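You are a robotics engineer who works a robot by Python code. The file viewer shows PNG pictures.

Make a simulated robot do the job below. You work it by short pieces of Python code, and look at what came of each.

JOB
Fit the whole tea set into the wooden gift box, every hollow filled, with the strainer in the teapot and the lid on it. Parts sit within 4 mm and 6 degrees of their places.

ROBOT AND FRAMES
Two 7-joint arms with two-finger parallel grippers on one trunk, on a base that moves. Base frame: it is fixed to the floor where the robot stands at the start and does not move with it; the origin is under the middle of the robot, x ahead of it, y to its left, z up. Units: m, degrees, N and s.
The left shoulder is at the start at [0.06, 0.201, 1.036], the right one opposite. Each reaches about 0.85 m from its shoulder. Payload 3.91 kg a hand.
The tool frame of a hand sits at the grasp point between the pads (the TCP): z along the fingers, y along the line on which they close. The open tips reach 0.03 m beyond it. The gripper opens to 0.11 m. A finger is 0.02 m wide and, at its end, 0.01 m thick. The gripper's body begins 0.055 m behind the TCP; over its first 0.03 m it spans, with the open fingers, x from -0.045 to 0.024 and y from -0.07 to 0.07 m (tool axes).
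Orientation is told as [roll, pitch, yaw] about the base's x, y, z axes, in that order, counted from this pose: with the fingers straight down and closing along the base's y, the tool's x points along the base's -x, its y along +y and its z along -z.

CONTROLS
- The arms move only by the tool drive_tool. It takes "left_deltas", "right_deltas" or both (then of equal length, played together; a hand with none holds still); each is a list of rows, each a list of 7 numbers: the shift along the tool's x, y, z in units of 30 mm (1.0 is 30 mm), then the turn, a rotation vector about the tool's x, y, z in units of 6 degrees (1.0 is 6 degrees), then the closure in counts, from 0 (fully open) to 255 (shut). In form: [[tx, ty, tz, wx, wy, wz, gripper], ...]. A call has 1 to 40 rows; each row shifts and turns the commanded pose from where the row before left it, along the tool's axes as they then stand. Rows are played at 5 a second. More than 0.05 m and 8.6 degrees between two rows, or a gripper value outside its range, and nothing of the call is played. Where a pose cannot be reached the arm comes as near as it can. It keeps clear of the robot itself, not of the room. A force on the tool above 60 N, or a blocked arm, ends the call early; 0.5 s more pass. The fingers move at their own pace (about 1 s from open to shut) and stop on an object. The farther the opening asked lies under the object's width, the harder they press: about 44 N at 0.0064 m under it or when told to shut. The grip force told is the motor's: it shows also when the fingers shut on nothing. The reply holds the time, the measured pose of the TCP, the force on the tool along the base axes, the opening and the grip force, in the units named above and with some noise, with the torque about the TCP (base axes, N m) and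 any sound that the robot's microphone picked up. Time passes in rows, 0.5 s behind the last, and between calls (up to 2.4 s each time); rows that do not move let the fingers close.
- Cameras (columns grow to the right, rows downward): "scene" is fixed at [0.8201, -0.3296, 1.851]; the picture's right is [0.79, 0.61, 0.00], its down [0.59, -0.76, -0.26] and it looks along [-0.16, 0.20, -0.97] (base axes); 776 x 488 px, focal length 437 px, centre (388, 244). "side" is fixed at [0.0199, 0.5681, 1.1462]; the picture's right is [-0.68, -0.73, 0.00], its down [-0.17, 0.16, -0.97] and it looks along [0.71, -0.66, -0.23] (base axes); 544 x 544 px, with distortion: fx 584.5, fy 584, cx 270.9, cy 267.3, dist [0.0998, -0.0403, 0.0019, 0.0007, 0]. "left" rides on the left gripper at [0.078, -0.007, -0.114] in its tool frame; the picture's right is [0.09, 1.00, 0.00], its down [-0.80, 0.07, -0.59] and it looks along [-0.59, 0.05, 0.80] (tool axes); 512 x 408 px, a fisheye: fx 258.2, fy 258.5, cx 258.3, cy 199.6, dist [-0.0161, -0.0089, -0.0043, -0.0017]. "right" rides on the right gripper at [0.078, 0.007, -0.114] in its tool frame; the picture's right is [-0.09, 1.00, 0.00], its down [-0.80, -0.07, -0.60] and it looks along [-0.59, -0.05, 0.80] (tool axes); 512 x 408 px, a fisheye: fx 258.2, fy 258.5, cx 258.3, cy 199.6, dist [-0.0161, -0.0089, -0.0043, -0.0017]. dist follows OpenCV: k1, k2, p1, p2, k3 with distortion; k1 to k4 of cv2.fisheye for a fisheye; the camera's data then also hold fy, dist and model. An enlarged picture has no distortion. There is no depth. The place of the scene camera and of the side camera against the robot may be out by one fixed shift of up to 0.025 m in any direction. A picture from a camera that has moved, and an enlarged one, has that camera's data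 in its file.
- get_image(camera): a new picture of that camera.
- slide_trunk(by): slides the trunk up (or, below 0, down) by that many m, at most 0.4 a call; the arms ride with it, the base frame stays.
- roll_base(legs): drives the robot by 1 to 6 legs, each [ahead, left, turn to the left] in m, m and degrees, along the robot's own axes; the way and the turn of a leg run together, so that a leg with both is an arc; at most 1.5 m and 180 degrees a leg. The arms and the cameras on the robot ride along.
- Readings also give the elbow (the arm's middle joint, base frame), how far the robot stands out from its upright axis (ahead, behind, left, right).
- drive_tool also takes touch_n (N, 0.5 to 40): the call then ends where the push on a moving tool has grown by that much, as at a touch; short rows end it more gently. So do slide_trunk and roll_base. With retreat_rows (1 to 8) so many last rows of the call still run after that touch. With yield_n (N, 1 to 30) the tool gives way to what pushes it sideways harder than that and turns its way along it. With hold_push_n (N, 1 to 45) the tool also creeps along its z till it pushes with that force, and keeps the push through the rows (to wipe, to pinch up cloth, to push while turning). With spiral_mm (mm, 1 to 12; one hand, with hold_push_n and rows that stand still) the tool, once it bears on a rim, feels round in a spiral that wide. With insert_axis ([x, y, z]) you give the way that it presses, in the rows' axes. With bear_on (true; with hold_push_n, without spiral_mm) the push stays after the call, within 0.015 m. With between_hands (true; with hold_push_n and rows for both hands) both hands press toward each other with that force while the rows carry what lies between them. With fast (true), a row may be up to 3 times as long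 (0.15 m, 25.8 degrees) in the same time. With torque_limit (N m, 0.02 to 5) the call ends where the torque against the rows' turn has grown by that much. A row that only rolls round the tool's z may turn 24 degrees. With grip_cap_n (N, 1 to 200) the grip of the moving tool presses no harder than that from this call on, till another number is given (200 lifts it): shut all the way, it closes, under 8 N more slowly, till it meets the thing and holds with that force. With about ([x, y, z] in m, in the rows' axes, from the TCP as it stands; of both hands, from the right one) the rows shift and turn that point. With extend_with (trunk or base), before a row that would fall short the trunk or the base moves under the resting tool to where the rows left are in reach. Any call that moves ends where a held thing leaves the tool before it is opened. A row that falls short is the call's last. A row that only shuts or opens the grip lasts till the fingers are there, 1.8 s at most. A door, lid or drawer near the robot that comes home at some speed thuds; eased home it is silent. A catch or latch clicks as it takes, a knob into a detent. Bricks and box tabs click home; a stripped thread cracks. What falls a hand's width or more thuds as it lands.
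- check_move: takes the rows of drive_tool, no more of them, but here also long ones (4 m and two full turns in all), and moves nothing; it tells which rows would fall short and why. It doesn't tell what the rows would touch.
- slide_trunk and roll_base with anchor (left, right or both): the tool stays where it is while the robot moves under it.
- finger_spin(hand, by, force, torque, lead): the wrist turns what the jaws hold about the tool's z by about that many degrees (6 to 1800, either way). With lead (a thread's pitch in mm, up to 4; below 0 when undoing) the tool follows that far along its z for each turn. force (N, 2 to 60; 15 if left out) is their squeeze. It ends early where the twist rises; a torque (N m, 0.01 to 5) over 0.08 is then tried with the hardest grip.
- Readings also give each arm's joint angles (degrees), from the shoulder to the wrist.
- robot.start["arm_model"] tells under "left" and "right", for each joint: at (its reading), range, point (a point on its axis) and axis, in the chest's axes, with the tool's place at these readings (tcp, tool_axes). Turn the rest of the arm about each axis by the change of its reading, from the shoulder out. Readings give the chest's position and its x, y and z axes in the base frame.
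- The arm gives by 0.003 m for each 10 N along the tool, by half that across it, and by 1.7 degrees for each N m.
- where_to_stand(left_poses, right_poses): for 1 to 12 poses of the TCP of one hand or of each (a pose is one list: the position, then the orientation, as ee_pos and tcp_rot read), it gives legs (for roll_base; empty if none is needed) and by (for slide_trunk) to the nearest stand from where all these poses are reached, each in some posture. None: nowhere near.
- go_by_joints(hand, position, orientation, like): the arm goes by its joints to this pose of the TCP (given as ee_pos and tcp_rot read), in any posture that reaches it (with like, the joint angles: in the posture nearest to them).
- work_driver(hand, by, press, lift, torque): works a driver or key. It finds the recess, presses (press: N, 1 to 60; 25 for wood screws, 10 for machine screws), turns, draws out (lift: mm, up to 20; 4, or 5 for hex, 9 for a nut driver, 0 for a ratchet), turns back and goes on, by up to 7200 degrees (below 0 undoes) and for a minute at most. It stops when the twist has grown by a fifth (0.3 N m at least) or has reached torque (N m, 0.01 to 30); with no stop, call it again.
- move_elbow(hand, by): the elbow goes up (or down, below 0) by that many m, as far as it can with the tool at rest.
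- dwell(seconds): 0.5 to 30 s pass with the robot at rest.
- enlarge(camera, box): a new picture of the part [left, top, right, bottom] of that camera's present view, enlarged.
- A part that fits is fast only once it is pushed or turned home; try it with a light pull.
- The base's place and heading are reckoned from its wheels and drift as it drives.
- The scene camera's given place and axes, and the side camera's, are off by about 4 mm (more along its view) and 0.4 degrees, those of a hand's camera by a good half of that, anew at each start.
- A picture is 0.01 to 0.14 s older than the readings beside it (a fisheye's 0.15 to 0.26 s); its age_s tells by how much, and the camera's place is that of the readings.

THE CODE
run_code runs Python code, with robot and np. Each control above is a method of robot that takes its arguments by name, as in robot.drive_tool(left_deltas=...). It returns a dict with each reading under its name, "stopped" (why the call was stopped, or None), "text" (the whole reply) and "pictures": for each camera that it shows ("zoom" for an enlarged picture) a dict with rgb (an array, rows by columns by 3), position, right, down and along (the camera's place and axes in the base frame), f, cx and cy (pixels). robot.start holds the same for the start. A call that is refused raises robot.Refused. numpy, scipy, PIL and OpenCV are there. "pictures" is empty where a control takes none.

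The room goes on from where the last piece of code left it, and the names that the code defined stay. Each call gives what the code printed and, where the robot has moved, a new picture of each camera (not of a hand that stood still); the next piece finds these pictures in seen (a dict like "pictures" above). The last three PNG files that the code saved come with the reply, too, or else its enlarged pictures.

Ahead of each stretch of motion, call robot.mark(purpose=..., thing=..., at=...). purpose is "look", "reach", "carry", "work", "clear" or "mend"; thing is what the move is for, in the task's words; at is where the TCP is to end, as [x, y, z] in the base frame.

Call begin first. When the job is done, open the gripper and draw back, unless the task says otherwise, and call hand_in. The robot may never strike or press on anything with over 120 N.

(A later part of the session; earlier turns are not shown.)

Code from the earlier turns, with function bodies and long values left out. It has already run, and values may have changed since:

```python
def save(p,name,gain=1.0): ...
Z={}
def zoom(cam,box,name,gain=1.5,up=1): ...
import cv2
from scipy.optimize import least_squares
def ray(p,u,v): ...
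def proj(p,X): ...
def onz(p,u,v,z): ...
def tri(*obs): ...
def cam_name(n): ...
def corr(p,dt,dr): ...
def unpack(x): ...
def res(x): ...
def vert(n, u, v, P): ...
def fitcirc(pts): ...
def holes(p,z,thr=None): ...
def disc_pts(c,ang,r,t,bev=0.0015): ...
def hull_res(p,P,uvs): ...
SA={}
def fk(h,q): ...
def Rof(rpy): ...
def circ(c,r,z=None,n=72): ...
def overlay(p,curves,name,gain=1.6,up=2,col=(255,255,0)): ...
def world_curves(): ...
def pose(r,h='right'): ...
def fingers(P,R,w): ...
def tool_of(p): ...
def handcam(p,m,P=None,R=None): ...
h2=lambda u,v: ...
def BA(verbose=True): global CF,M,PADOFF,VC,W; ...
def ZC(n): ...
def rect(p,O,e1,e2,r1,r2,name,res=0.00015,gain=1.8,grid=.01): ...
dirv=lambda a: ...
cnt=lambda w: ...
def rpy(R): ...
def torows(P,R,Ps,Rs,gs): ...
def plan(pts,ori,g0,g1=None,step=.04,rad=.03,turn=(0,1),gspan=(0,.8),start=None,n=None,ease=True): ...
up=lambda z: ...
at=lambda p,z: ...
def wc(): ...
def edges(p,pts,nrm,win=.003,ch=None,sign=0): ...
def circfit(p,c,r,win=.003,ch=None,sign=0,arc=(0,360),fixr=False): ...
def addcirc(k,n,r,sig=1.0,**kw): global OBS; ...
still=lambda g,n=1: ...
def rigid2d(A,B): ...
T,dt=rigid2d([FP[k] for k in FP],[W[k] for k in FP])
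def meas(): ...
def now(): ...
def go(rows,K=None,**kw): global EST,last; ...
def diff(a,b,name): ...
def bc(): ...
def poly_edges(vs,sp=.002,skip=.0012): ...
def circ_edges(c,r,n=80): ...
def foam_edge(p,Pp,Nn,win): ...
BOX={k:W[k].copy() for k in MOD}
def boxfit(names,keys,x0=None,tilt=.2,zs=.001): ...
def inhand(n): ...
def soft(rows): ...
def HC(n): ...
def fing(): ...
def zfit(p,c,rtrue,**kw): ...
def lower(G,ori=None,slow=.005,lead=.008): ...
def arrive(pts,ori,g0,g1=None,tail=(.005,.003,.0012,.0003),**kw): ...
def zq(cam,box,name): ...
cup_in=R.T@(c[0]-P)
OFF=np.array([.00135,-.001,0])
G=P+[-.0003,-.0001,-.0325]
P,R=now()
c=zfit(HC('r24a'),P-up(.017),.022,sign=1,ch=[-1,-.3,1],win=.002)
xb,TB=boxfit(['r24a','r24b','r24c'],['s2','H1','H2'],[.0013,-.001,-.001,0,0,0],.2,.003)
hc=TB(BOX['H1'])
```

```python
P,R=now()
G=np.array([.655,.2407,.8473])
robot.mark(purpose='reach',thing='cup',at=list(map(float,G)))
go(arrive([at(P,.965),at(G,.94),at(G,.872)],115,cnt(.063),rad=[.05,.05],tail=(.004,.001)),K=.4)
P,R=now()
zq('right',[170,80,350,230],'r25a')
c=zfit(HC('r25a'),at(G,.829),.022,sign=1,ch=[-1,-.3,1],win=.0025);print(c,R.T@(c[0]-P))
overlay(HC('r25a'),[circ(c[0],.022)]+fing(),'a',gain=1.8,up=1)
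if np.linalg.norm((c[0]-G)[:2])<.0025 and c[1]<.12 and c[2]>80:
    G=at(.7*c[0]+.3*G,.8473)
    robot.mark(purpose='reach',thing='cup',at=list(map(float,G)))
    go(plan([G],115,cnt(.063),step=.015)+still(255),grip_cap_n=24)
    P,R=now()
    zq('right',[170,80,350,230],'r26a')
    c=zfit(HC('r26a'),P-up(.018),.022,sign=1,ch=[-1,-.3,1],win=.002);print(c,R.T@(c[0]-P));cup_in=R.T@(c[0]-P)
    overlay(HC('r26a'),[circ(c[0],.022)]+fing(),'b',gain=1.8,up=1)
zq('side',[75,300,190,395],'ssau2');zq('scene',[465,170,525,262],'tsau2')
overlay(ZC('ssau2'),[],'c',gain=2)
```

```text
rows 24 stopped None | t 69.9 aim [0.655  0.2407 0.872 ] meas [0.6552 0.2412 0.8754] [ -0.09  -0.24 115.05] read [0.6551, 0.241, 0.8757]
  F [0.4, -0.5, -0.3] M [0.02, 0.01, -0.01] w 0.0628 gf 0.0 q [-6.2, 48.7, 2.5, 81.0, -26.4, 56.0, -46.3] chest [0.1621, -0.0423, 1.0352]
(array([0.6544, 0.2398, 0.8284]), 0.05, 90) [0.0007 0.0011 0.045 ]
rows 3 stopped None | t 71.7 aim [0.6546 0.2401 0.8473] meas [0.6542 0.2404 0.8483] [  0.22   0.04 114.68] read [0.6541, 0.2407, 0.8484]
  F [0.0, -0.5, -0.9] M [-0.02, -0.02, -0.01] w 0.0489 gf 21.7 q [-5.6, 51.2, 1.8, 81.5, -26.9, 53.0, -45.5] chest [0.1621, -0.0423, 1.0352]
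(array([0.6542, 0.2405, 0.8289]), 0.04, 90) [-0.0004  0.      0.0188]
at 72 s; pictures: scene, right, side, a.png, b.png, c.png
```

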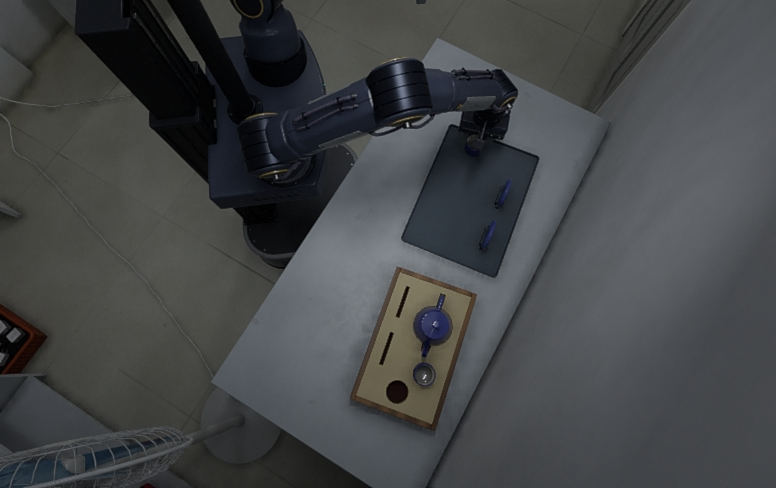

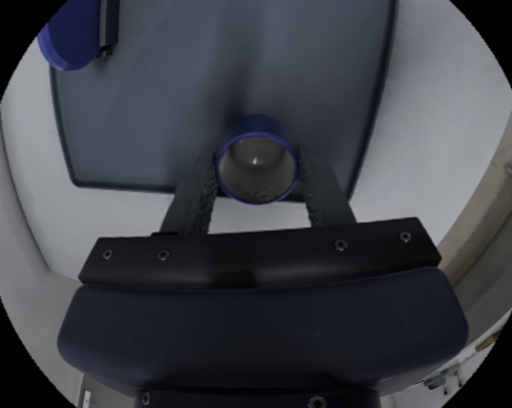

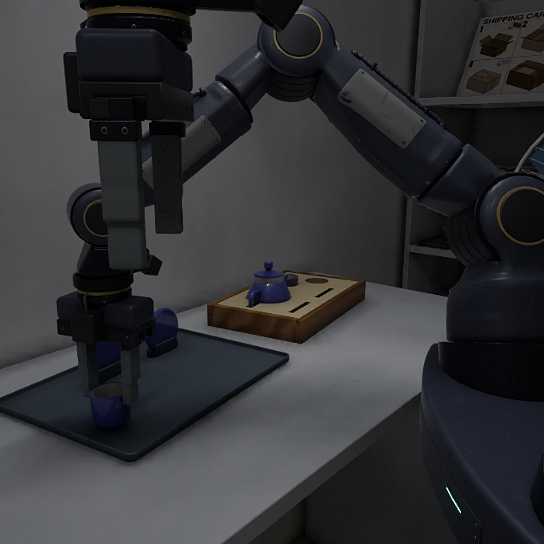

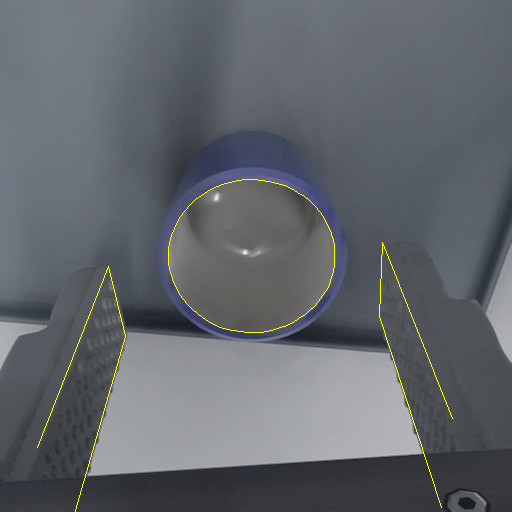

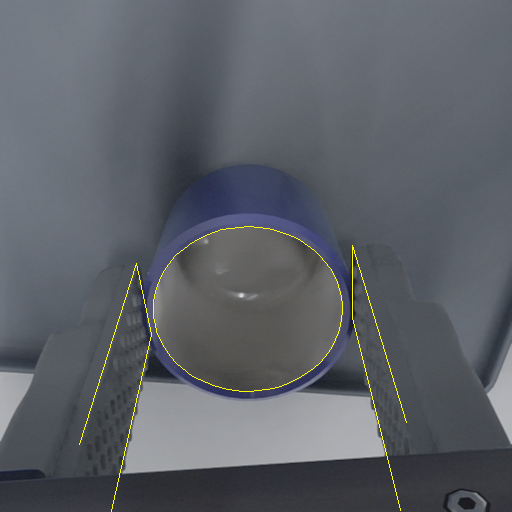

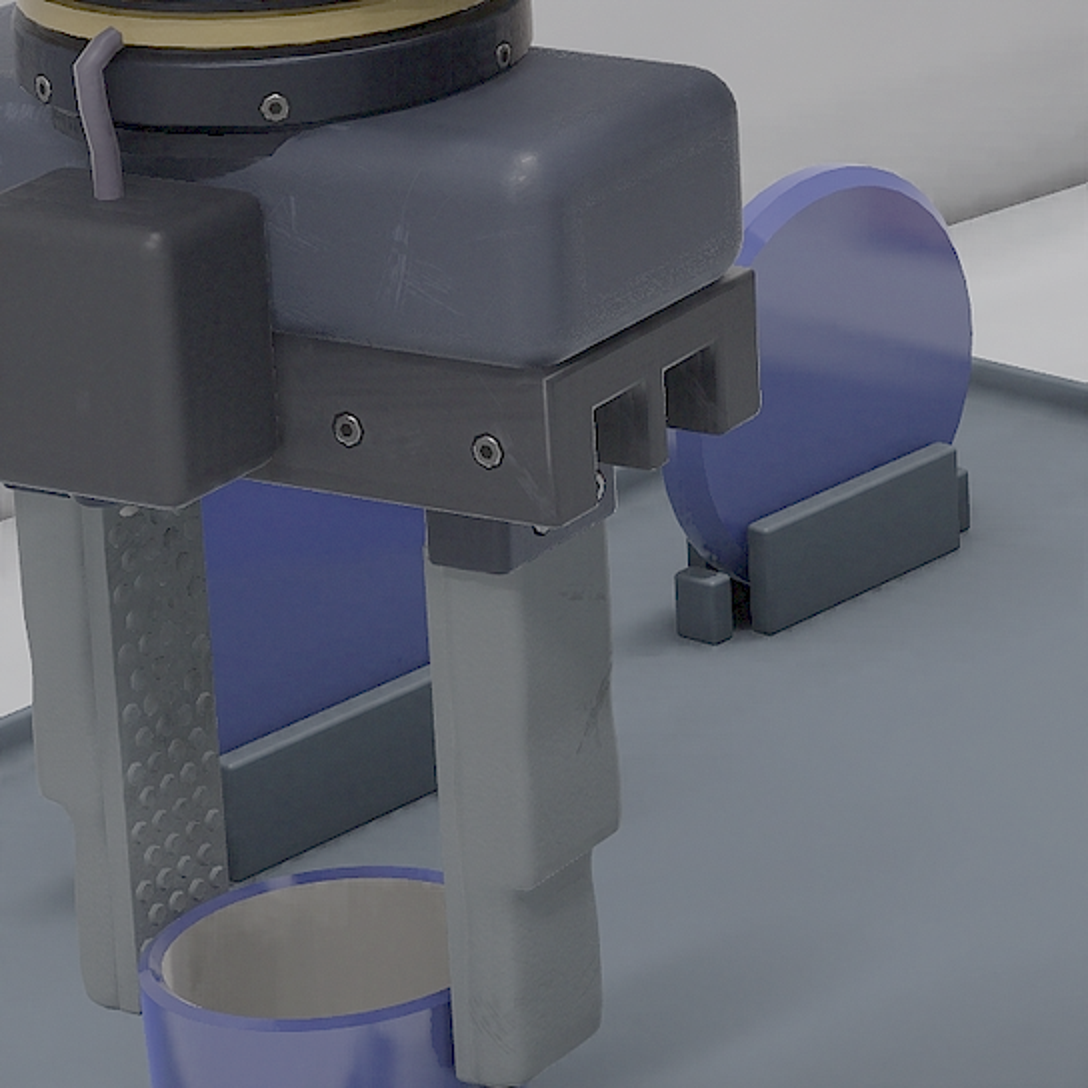

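```python
P,R=now();G=at(BOX['H2']+OFF-R@[cup_in[0],cup_in[1],0],.857)
robot.mark(purpose='carry',thing='cup',at=list(map(float,G)))
go(arrive([at(P,.945),[.787,-.15,.988],at(G,.972),at(G,.891)],None,255,rad=[.06,.1,.05],tail=(.008,.005,.003,.001,.0003)),K=.35)
P,R=now()
zq('right',[170,80,350,230],'r27a');zq('right',[270,60,420,230],'r27b')
c=zfit(HC('r27a'),P-up(.018),.022,sign=1,ch=[-1,-.3,1],win=.002);print(c,R.T@(c[0]-P))
xb,TB=boxfit(['r27a','r27b'],['s1','s2','H2'],[.0013,-.001,-.001,0,0,0],.2,.002);hc=TB(BOX['H2']);print('  hollow from cup',hc-c[0],'in tool',R.T@(hc-c[0]))
overlay(HC('r27a'),[circ(hc,.0257)],'a',gain=1.8)
zq('side',[270,210,360,300],'s27a');overlay(ZC('s27a'),[circ(BOX['H2'],.0257),circ(BOX['H2'],.0248,P[2]-.018)],'b',gain=2)
zq('side',[75,300,190,395],'ssau2');zq('scene',[465,170,525,262],'tsau2')
overlay(ZC('ssau2'),[],'c',gain=2)
```

```text
rows 28 stopped None | t 77.5 aim [ 0.8642 -0.3782  0.891 ] meas [ 0.8638 -0.379   0.89  ] [  0.24  -0.06 114.69] read [0.8638, -0.3795, 0.8901]
  F [0.6, 0.2, -1.0] M [0.02, 0.01, -0.06] w 0.0489 gf 21.3 q [62.9, 38.1, -8.4, 57.1, -2.3, 66.5, -137.9] chest [0.1627, -0.0442, 1.0358]
(array([ 0.8638, -0.3782,  0.8717]), 0.04, 90) [-0.0004  0.      0.019 ]
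boxfit n 52 med 0.06 mm  shift [ 2.0342 -0.9061 -0.2711] rot [ 0.008   0.0005 -0.0446]
  hollow from cup [ 0.0008  0.0003 -0.0487] in tool [ 0.     -0.0009  0.0487]
at 78 s; pictures: scene, right, side, a.png, b.png, c.png
```

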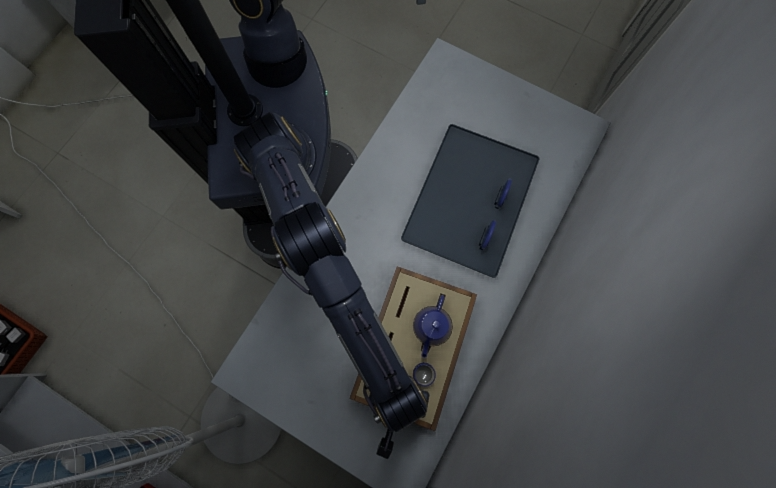

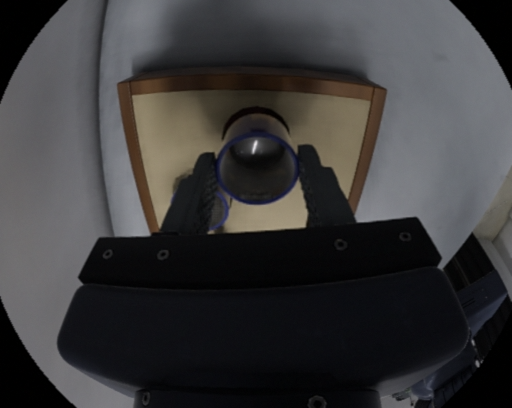

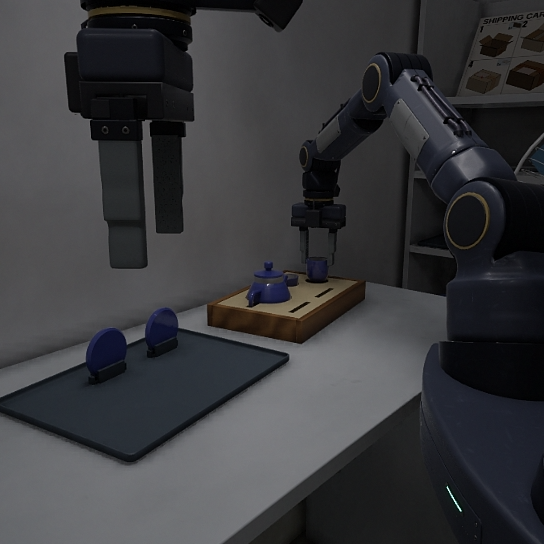

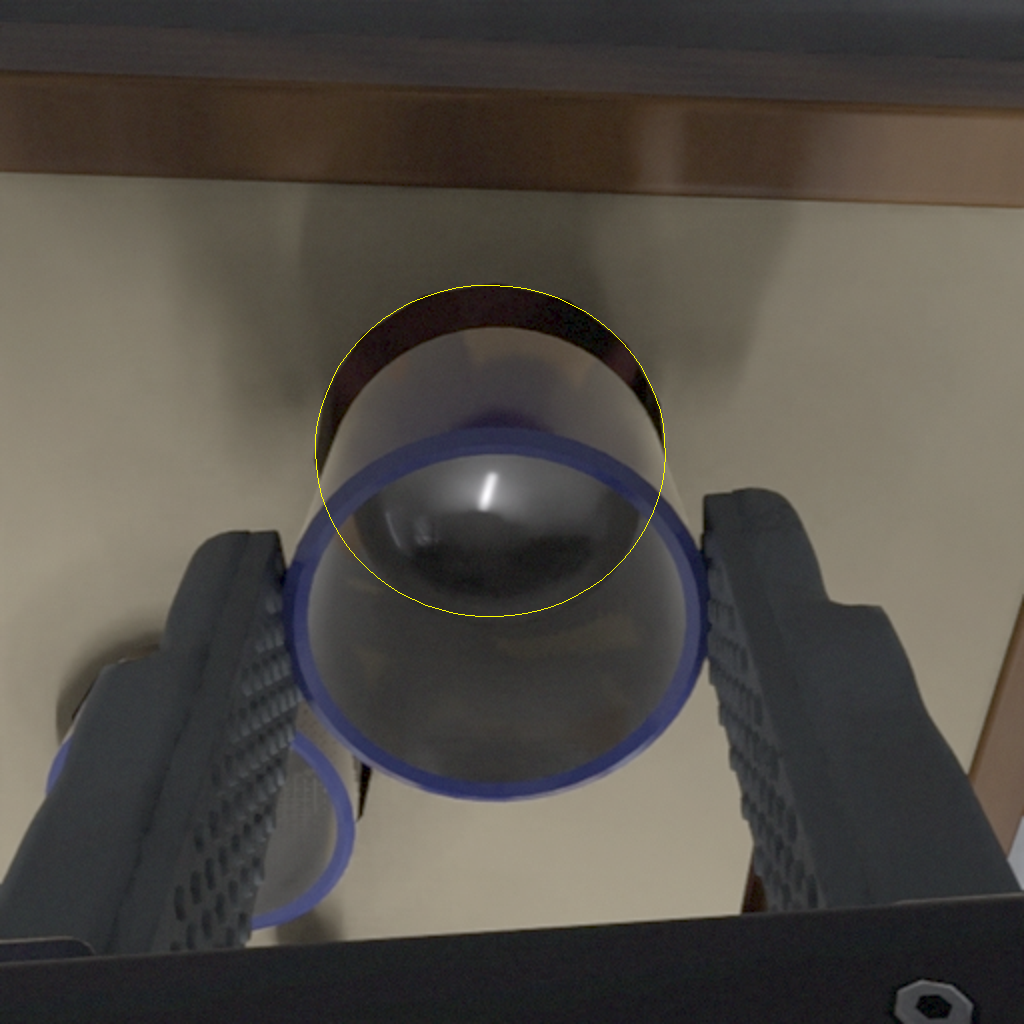

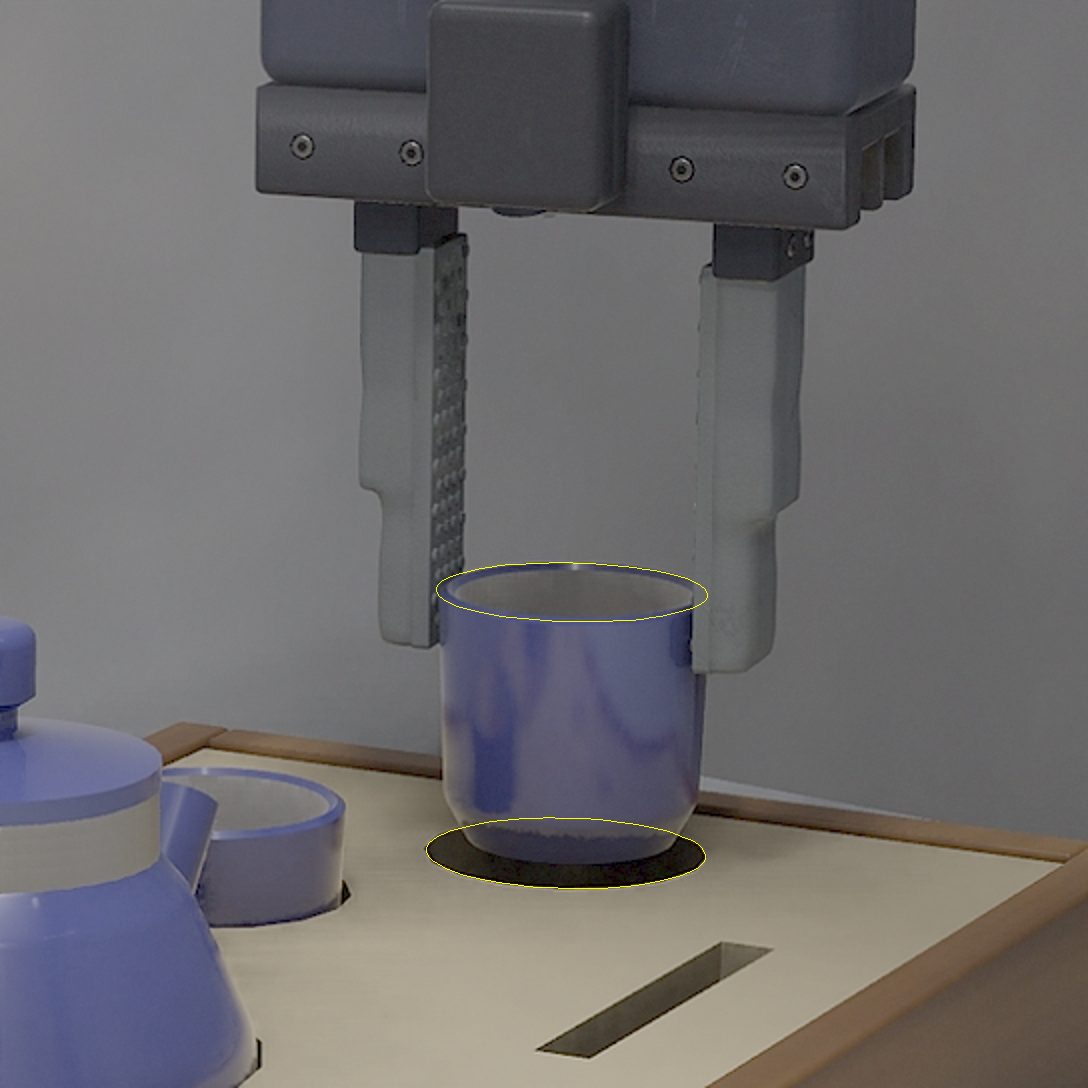

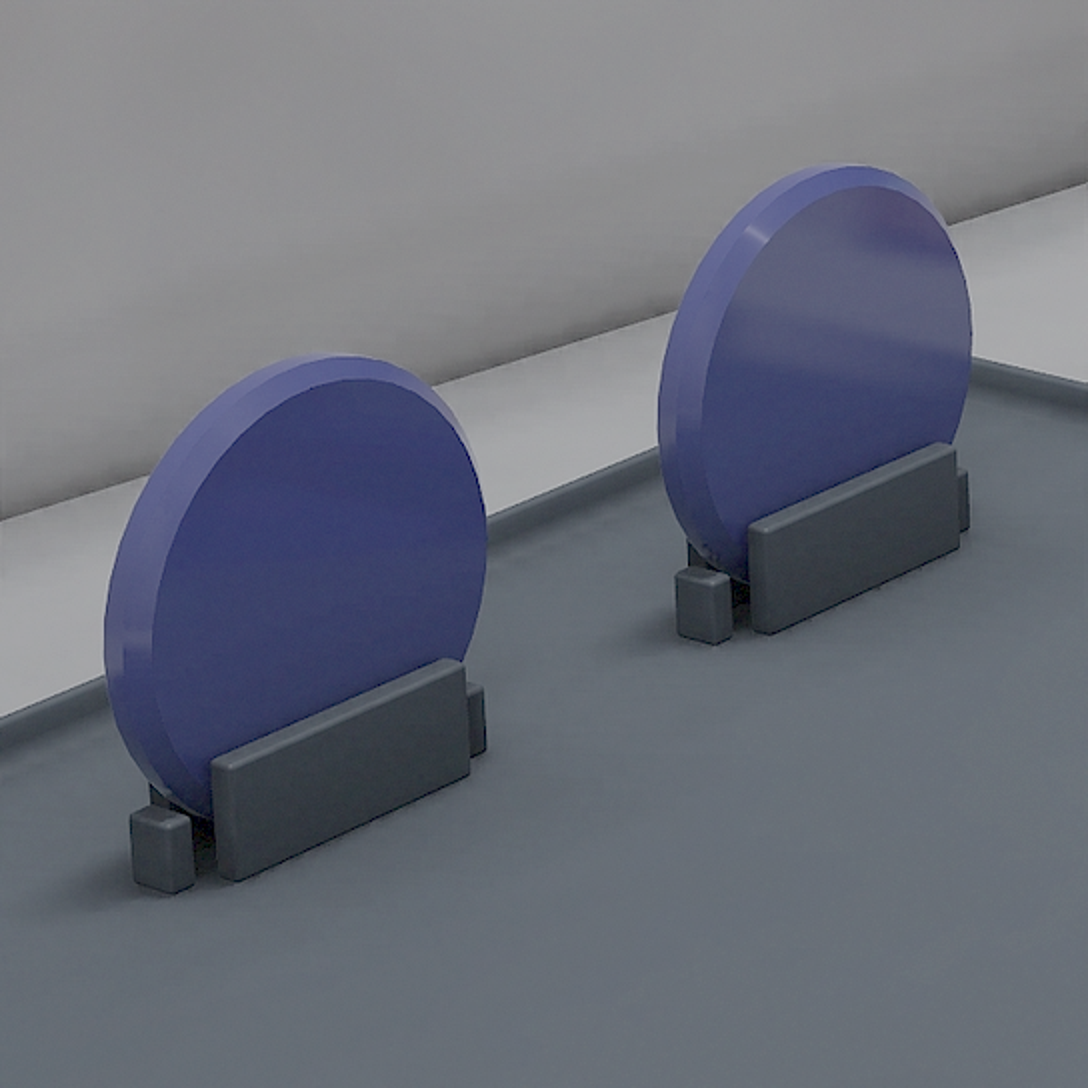

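```python
P,R=now();G=P+[.0005,.0003,-.0345]
robot.mark(purpose='carry',thing='cup',at=list(map(float,G)))
go(lower(G,lead=.005),touch_n=4)
P,R=now()
zq('right',[170,80,350,230],'r28a')
c=zfit(HC('r28a'),P-up(.018),.022,sign=1,ch=[-1,-.3,1],win=.002);print(c,R.T@(c[0]-P))
zq('side',[270,210,360,300],'s28a');overlay(ZC('s28a'),[circ(BOX['H2'],.0248,.839)],'b',gain=2)
# saucers: silhouette fit in both fixed cameras
def disc3(x,n=120):
    c,ang,lean,r,t,bv=x[:3],x[3],x[4],x[5],x[6],x[7]
    e=dirv(ang);nn=dirv(ang-90);l=np.radians(lean);u=np.array([0,0,1.])*np.cos(l)+nn*np.sin(l);nn=np.cross(e,u)
    th=np.linspace(0,2*np.pi,n);ring=np.outer(np.cos(th),e)+np.outer(np.sin(th),u)
    return [c+ring*rr+nn*s for rr,s in ((r-bv,t/2),(r-bv,-t/2),(r,t/2-bv),(r,-t/2+bv))]
def blue(p):
    a=cv2.GaussianBlur(p['rgb'].astype(np.float32),(0,0),.7)+4;return a[...,2]/a[...,1]
def sil(p,x,zmin,thr=1.38,tol=14):
    m=(blue(p)>thr).astype(np.uint8);m=cv2.morphologyEx(m,cv2.MORPH_OPEN,np.ones((3,3)))
    cs,_=cv2.findContours(m,cv2.RETR_EXTERNAL,cv2.CHAIN_APPROX_NONE);uv=np.vstack([c[:,0] for c in cs if cv2.contourArea(c)>300]).astype(float)
    D=np.vstack(disc3(x));d=hull_res(p,D,uv);uv=uv[np.abs(d)<tol];q=proj(p,D)
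    near=np.argmin(((uv[:,None]-q[None])**2).sum(2),1);return uv[D[near,2]>zmin][::3]
SF={}
for k in 'AB':
    x=np.r_[T(SA[k][:3]),104.8,0,.0377,.008,.0025]
    for tol in(10,4):
        ob=[(ZC(n),sil(ZC(n),x,.808,tol=tol)) for n in('ssau2','tsau2')]
        s=least_squares(lambda x:np.r_[np.concatenate([hull_res(p,np.vstack(disc3(x)),uv)+.5 for p,uv in ob]),(x[7]-.0025)/.0001,(x[6]-.008)/.0002,(x[2]-x[5]-.786)/.0002],x,loss='soft_l1',x_scale=[.001]*3+[1,1,.001,.001,.001]);x=s.x
    SF[k]=x;print(k,x,np.median(np.abs(s.fun)))
overlay(ZC('ssau2'),disc3(SF['A'])+disc3(SF['B']),'a',gain=2);overlay(ZC('tsau2'),disc3(SF['A'])[:2]+disc3(SF['B'])[:2],'c',gain=2)
```

```text
rows 9 stopped None | t 79.5 aim [ 0.8645 -0.3782  0.8562] meas [ 0.8655 -0.3789  0.8566] [  0.18  -0.01 114.83] read [0.865, -0.3795, 0.8567]
  F [0.1, -0.1, 3.0] M [0.01, -0.02, 0.0] w 0.0489 gf 21.2 q [63.5, 41.1, -8.1, 57.8, -2.1, 62.7, -137.9] chest [0.1625, -0.0441, 1.0358]
(array([ 0.8646, -0.3782,  0.8375]), 0.04, 90) [-0.0003  0.0001  0.0188]
A [  0.7914   0.1719   0.8229 104.6801  -0.1722   0.0377   0.0078   0.0016] 0.5551986583569608
B [  0.8212   0.056    0.823  104.5429  -0.1633   0.0377   0.0077   0.0017] 0.4558373321639504
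at 80 s; pictures: scene, right, side, b.png, a.png, c.png
```

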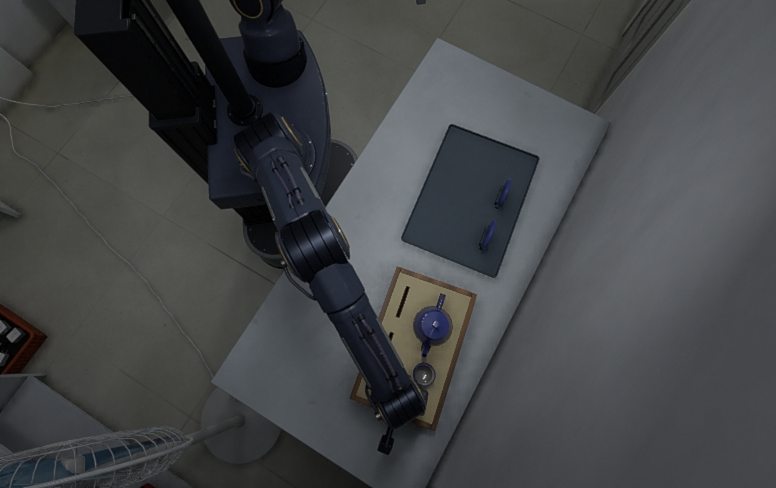

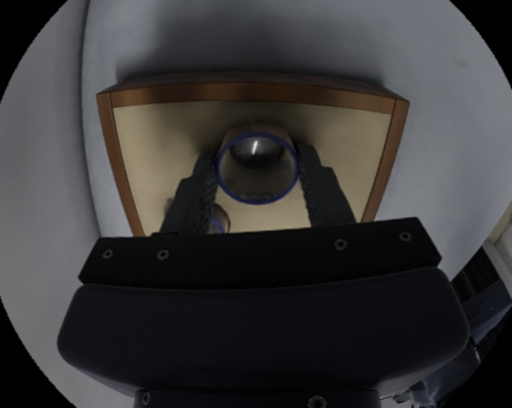

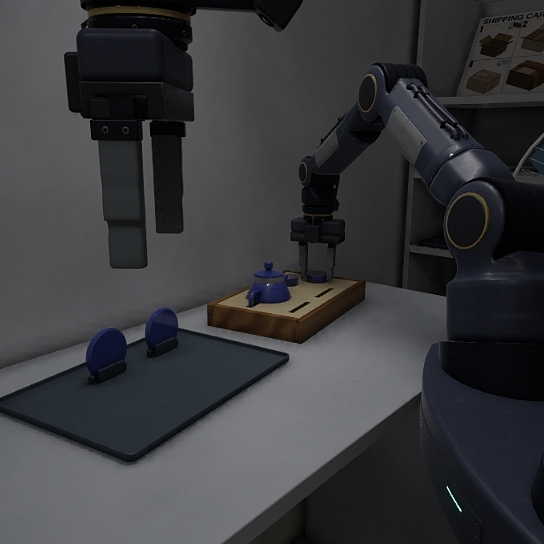

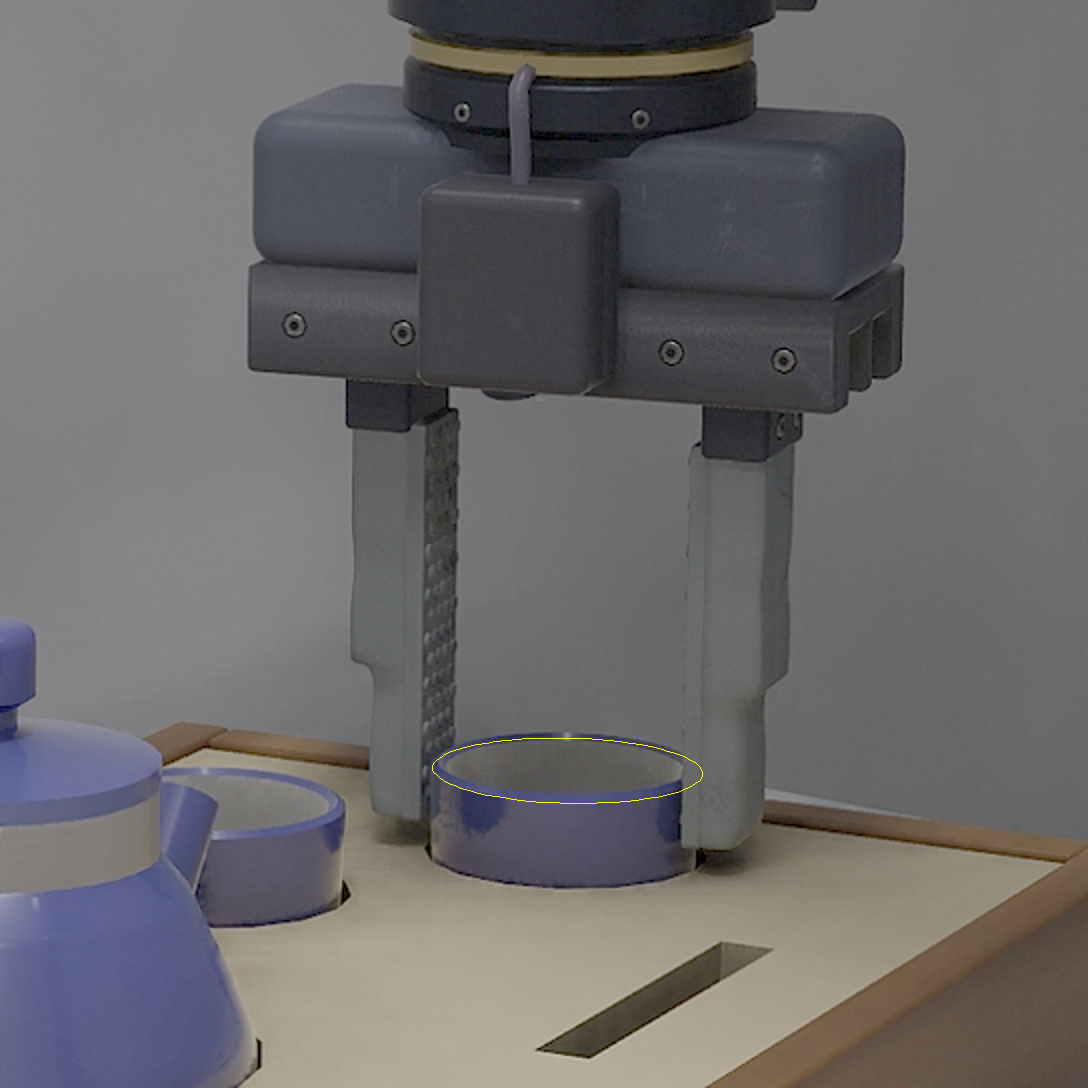

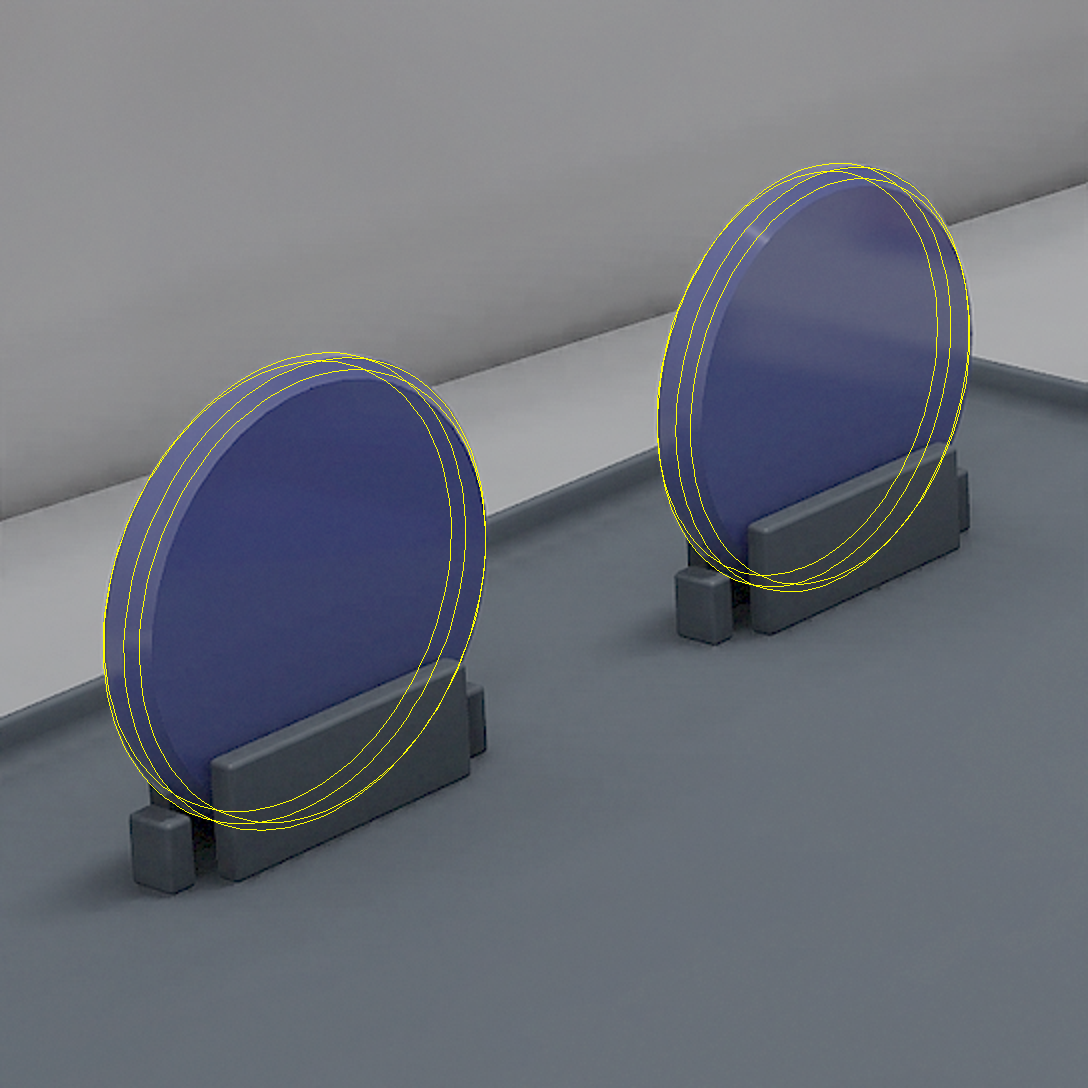

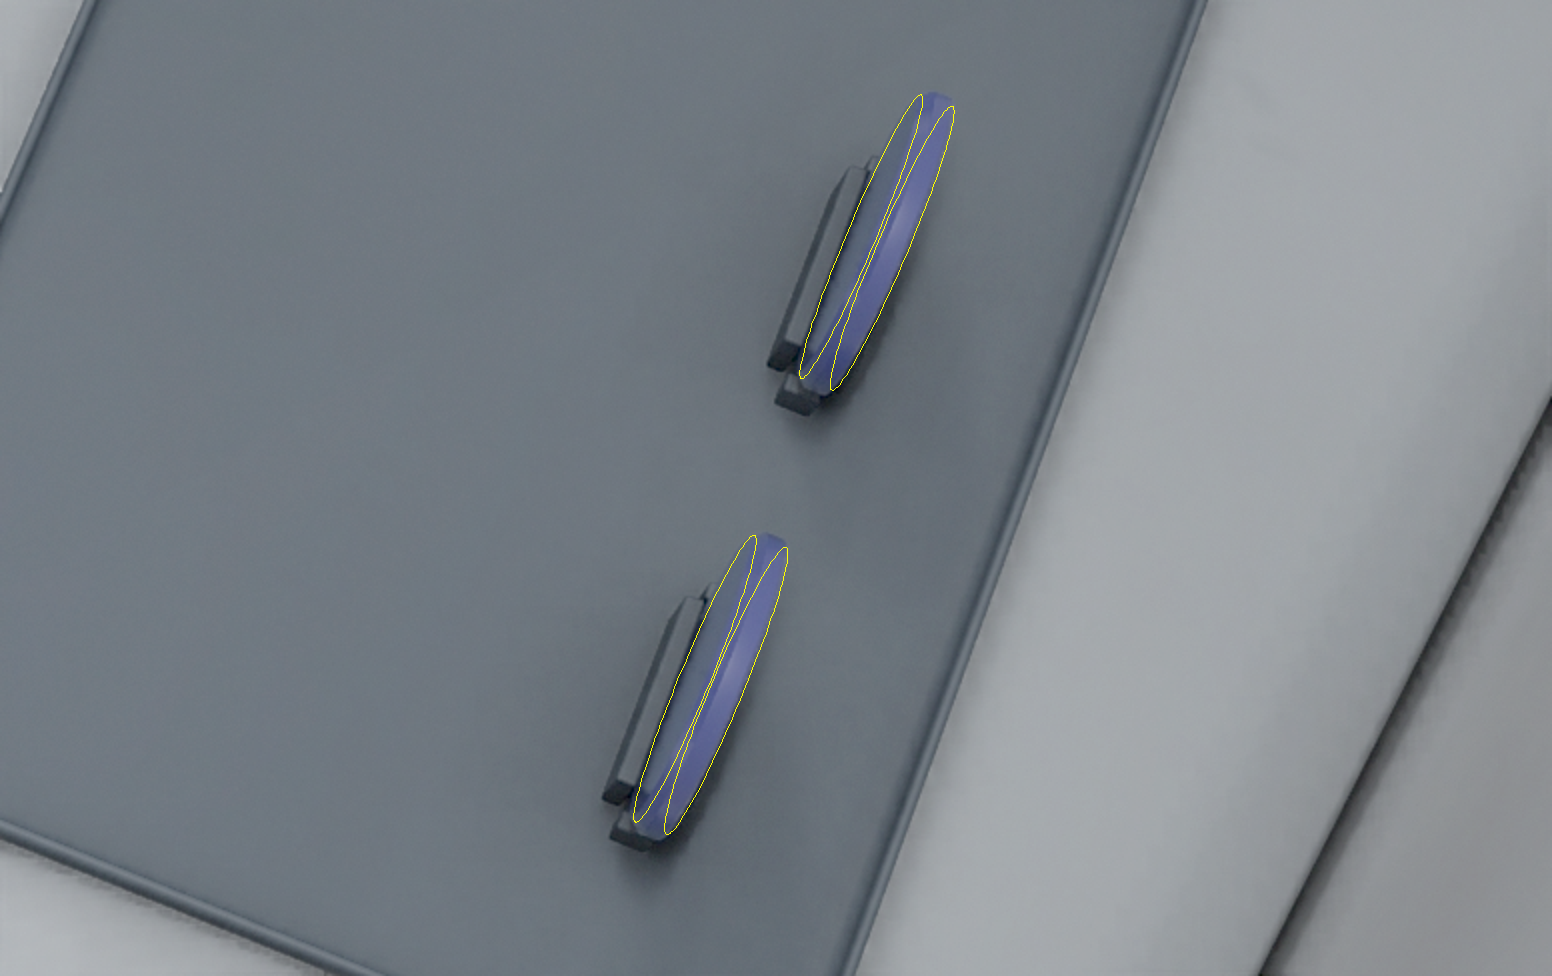

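```python
P,R=now()
robot.mark(purpose='clear',thing='cup',at=list(map(float,P)))
go(still(cnt(.062)))
P,R=now()
G=np.array([.8215,.0552,.8615]);SAng=104.5
robot.mark(purpose='reach',thing='saucer',at=list(map(float,G)))
go(arrive([at(P,.958),at(G,.958),at(G,.90)],SAng,cnt(.062),cnt(.028),rad=[.06,.045],turn=(.15,.8),gspan=(.2,.55),tail=(.005,.002,.0005)),K=.4)
P,R=now()
zq('right',[180,70,340,230],'r29a')
xs=np.r_[G[:2],.8215,SAng,0,.0377,.008,.0025]
overlay(HC('r29a'),disc3(xs)[:2]+fing(),'a',gain=1.8)
rect(HC('r29a'),at(P,.8215+.0377),dirv(SAng-90),dirv(SAng),(-.02,.02),(-.06,.04),'c',res=.0001,grid=.005)
zq('side',[110,270,200,360],'s29a');overlay(ZC('s29a'),fing(),'b',gain=2)
```

```text
rows 1 stopped None | t 80.3 aim [ 0.8649 -0.3784  0.8563] meas [ 0.8644 -0.3773  0.8555] [  0.27  -0.1  114.75] read [0.8644, -0.376, 0.8563]
  F [-0.7, 0.7, -0.5] M [-0.03, 0.04, -0.01] w 0.0617 gf 0.1 q [63.5, 41.2, -8.1, 57.9, -2.1, 62.6, -137.9] chest [0.1627, -0.0442, 1.0357]
   ['right_mean force: [0.01, -0.15, 1.76]']
rows 20 stopped None | t 84.6 aim [0.8215 0.0552 0.9   ] meas [0.821  0.0547 0.9011] [ -0.07  -0.11 104.5 ] read [0.8211, 0.0543, 0.901]
  F [0.2, -0.1, -1.2] M [-0.02, 0.0, 0.03] w 0.0278 gf 0.0 q [14.5, 39.7, -6.5, 74.3, -16.9, 60.2, -71.2] chest [0.1628, -0.0424, 1.0354]
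at 85 s; pictures: scene, right, side, a.png, c.png, b.png
```

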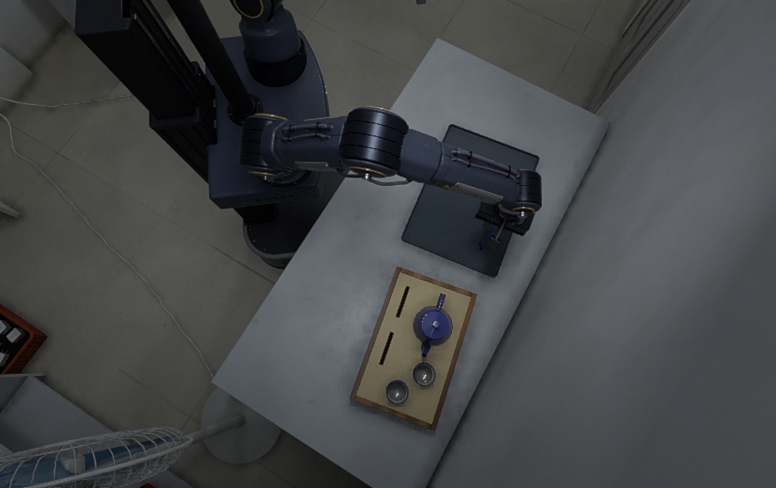

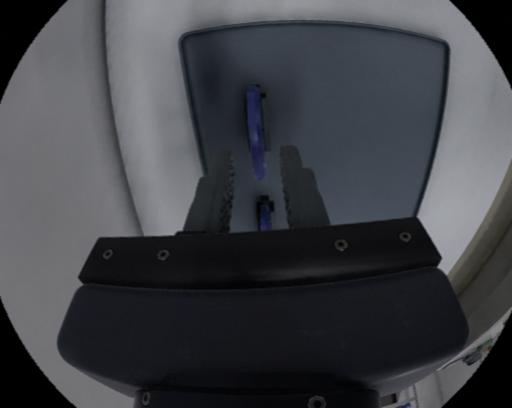

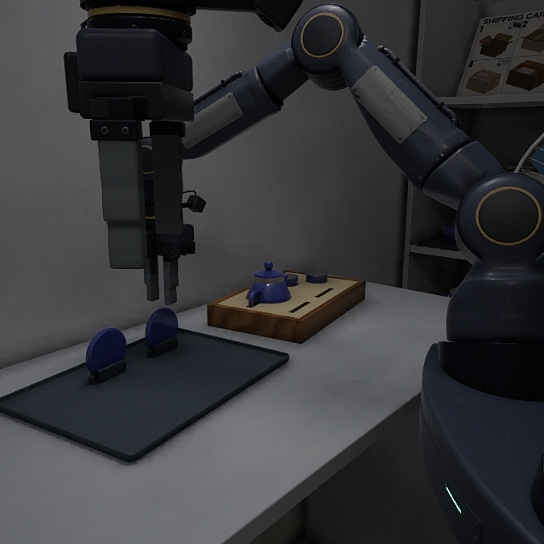

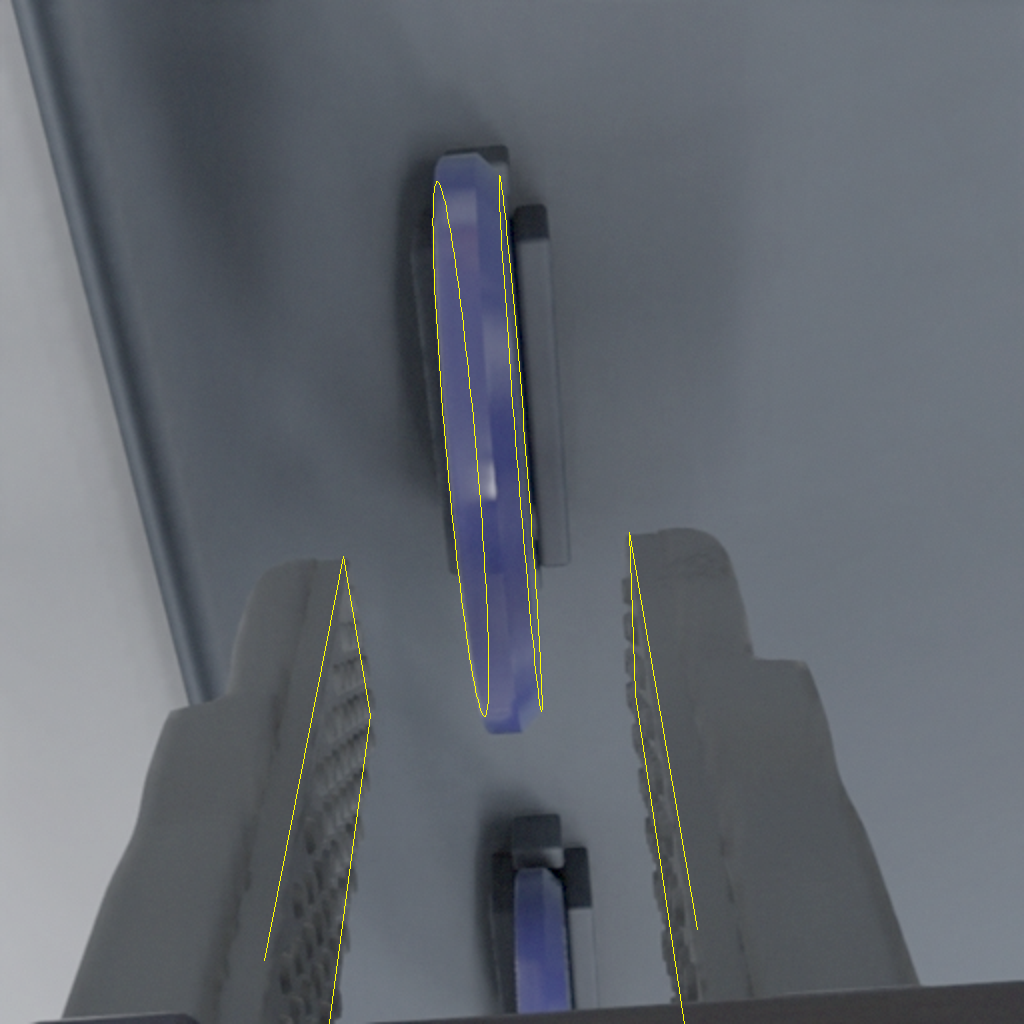

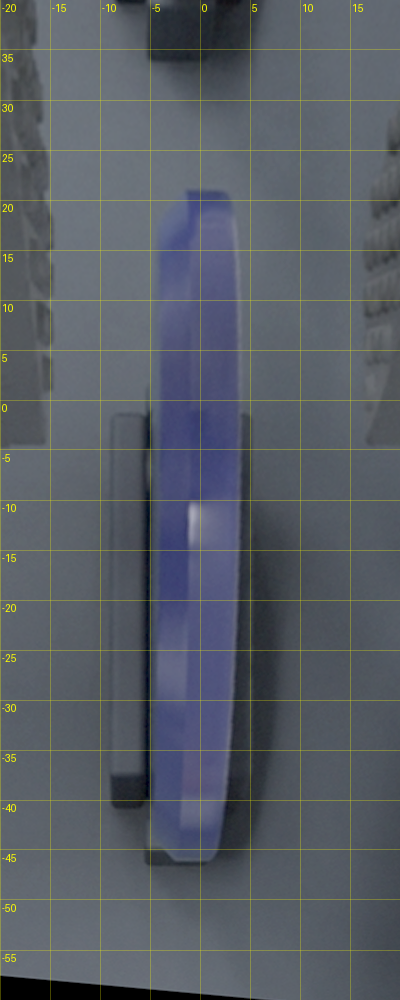

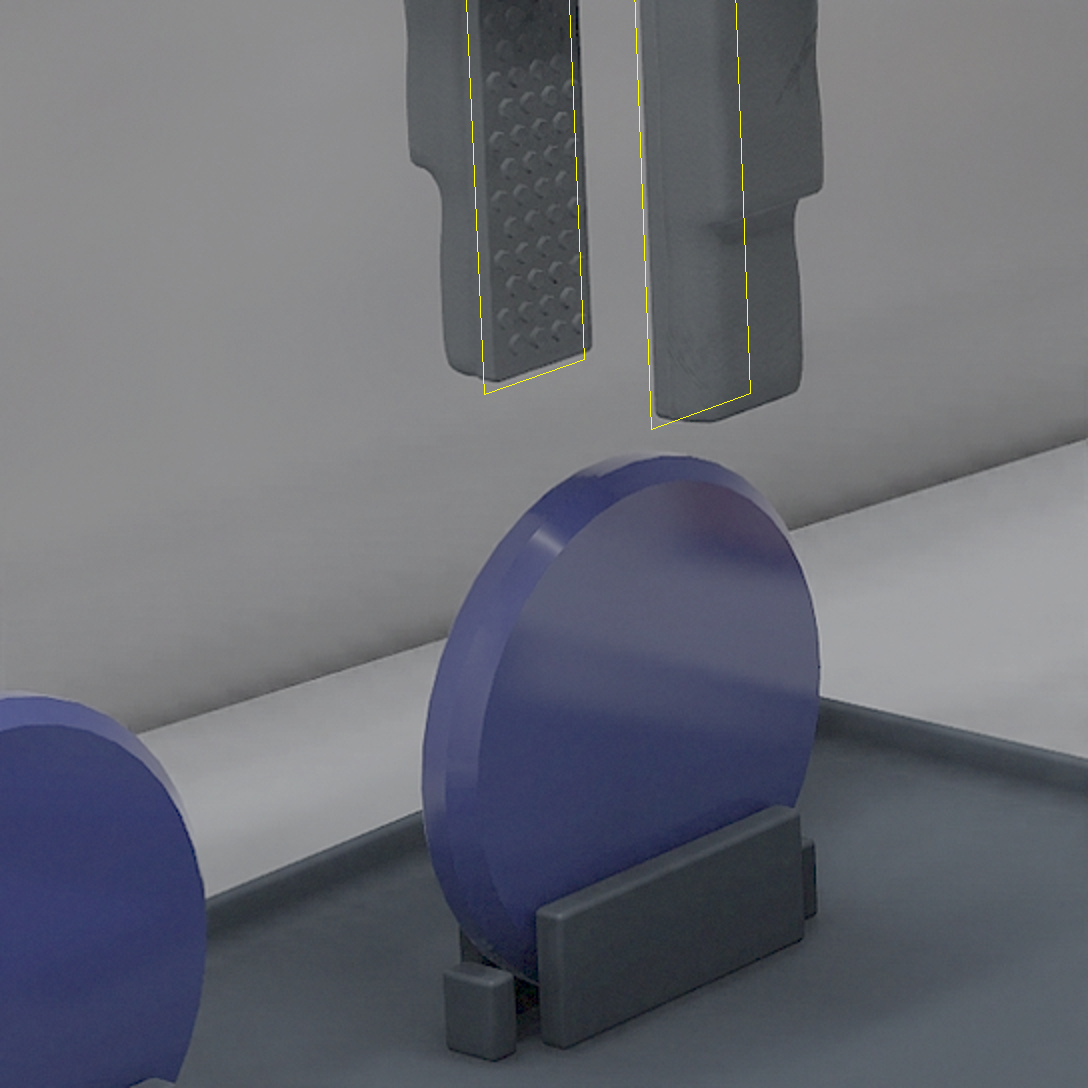

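```python
def disc_in_tool(n,uv1,uv2,r=None,zc=None):
    p=handcam(Z[n],M,np.zeros(3),np.eye(3));o=p['position'][[0,2]]
    d=[ray(p,*h2(*uv))[1][[0,2]] for uv in(uv1,uv2)];d=[k/np.linalg.norm(k) for k in d];m=(d[0]+d[1]);m/=np.linalg.norm(m);s=np.linalg.norm(d[0]-d[1])/2
    D=r/s if zc is None else (zc-o[1])/m[1]
    return o+m*D,D*s
print(disc_in_tool('r29a',(458,155),(503,732),.0377),disc_in_tool('r29a',(458,155),(503,732),zc=.9004+.0013-.823))
P,R=now();G=np.array([.8215,.0552,.8615])
robot.mark(purpose='reach',thing='saucer',at=list(map(float,G)))
go(plan([G],SAng,cnt(.028),cnt(.022),step=.018)+still(255),grip_cap_n=26)
P,R=now()
zq('right',[180,70,340,240],'r30a')
overlay(HC('r30a'),[],'a',gain=1.8)
zq('side',[110,270,200,360],'s30a');overlay(ZC('s30a'),fing(),'b',gain=2)
```

```text
(array([0.0003, 0.0786]), np.float64(0.0377)) (array([0.0002, 0.0787]), np.float64(0.03772575977016997))
rows 5 stopped None | t 87.1 aim [0.8215 0.0552 0.8615] meas [0.8214 0.0548 0.8625] [  0.25  -0.05 104.51] read [0.8221, 0.0546, 0.8619]
  F [-0.9, 0.0, -0.3] M [0.05, 0.03, 0.02] w 0.0074 gf 35.8 q [15.0, 43.7, -8.1, 74.9, -15.7, 55.6, -72.0] chest [0.1622, -0.0431, 1.0358]
at 87 s; pictures: scene, right, side, a.png, b.png
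```

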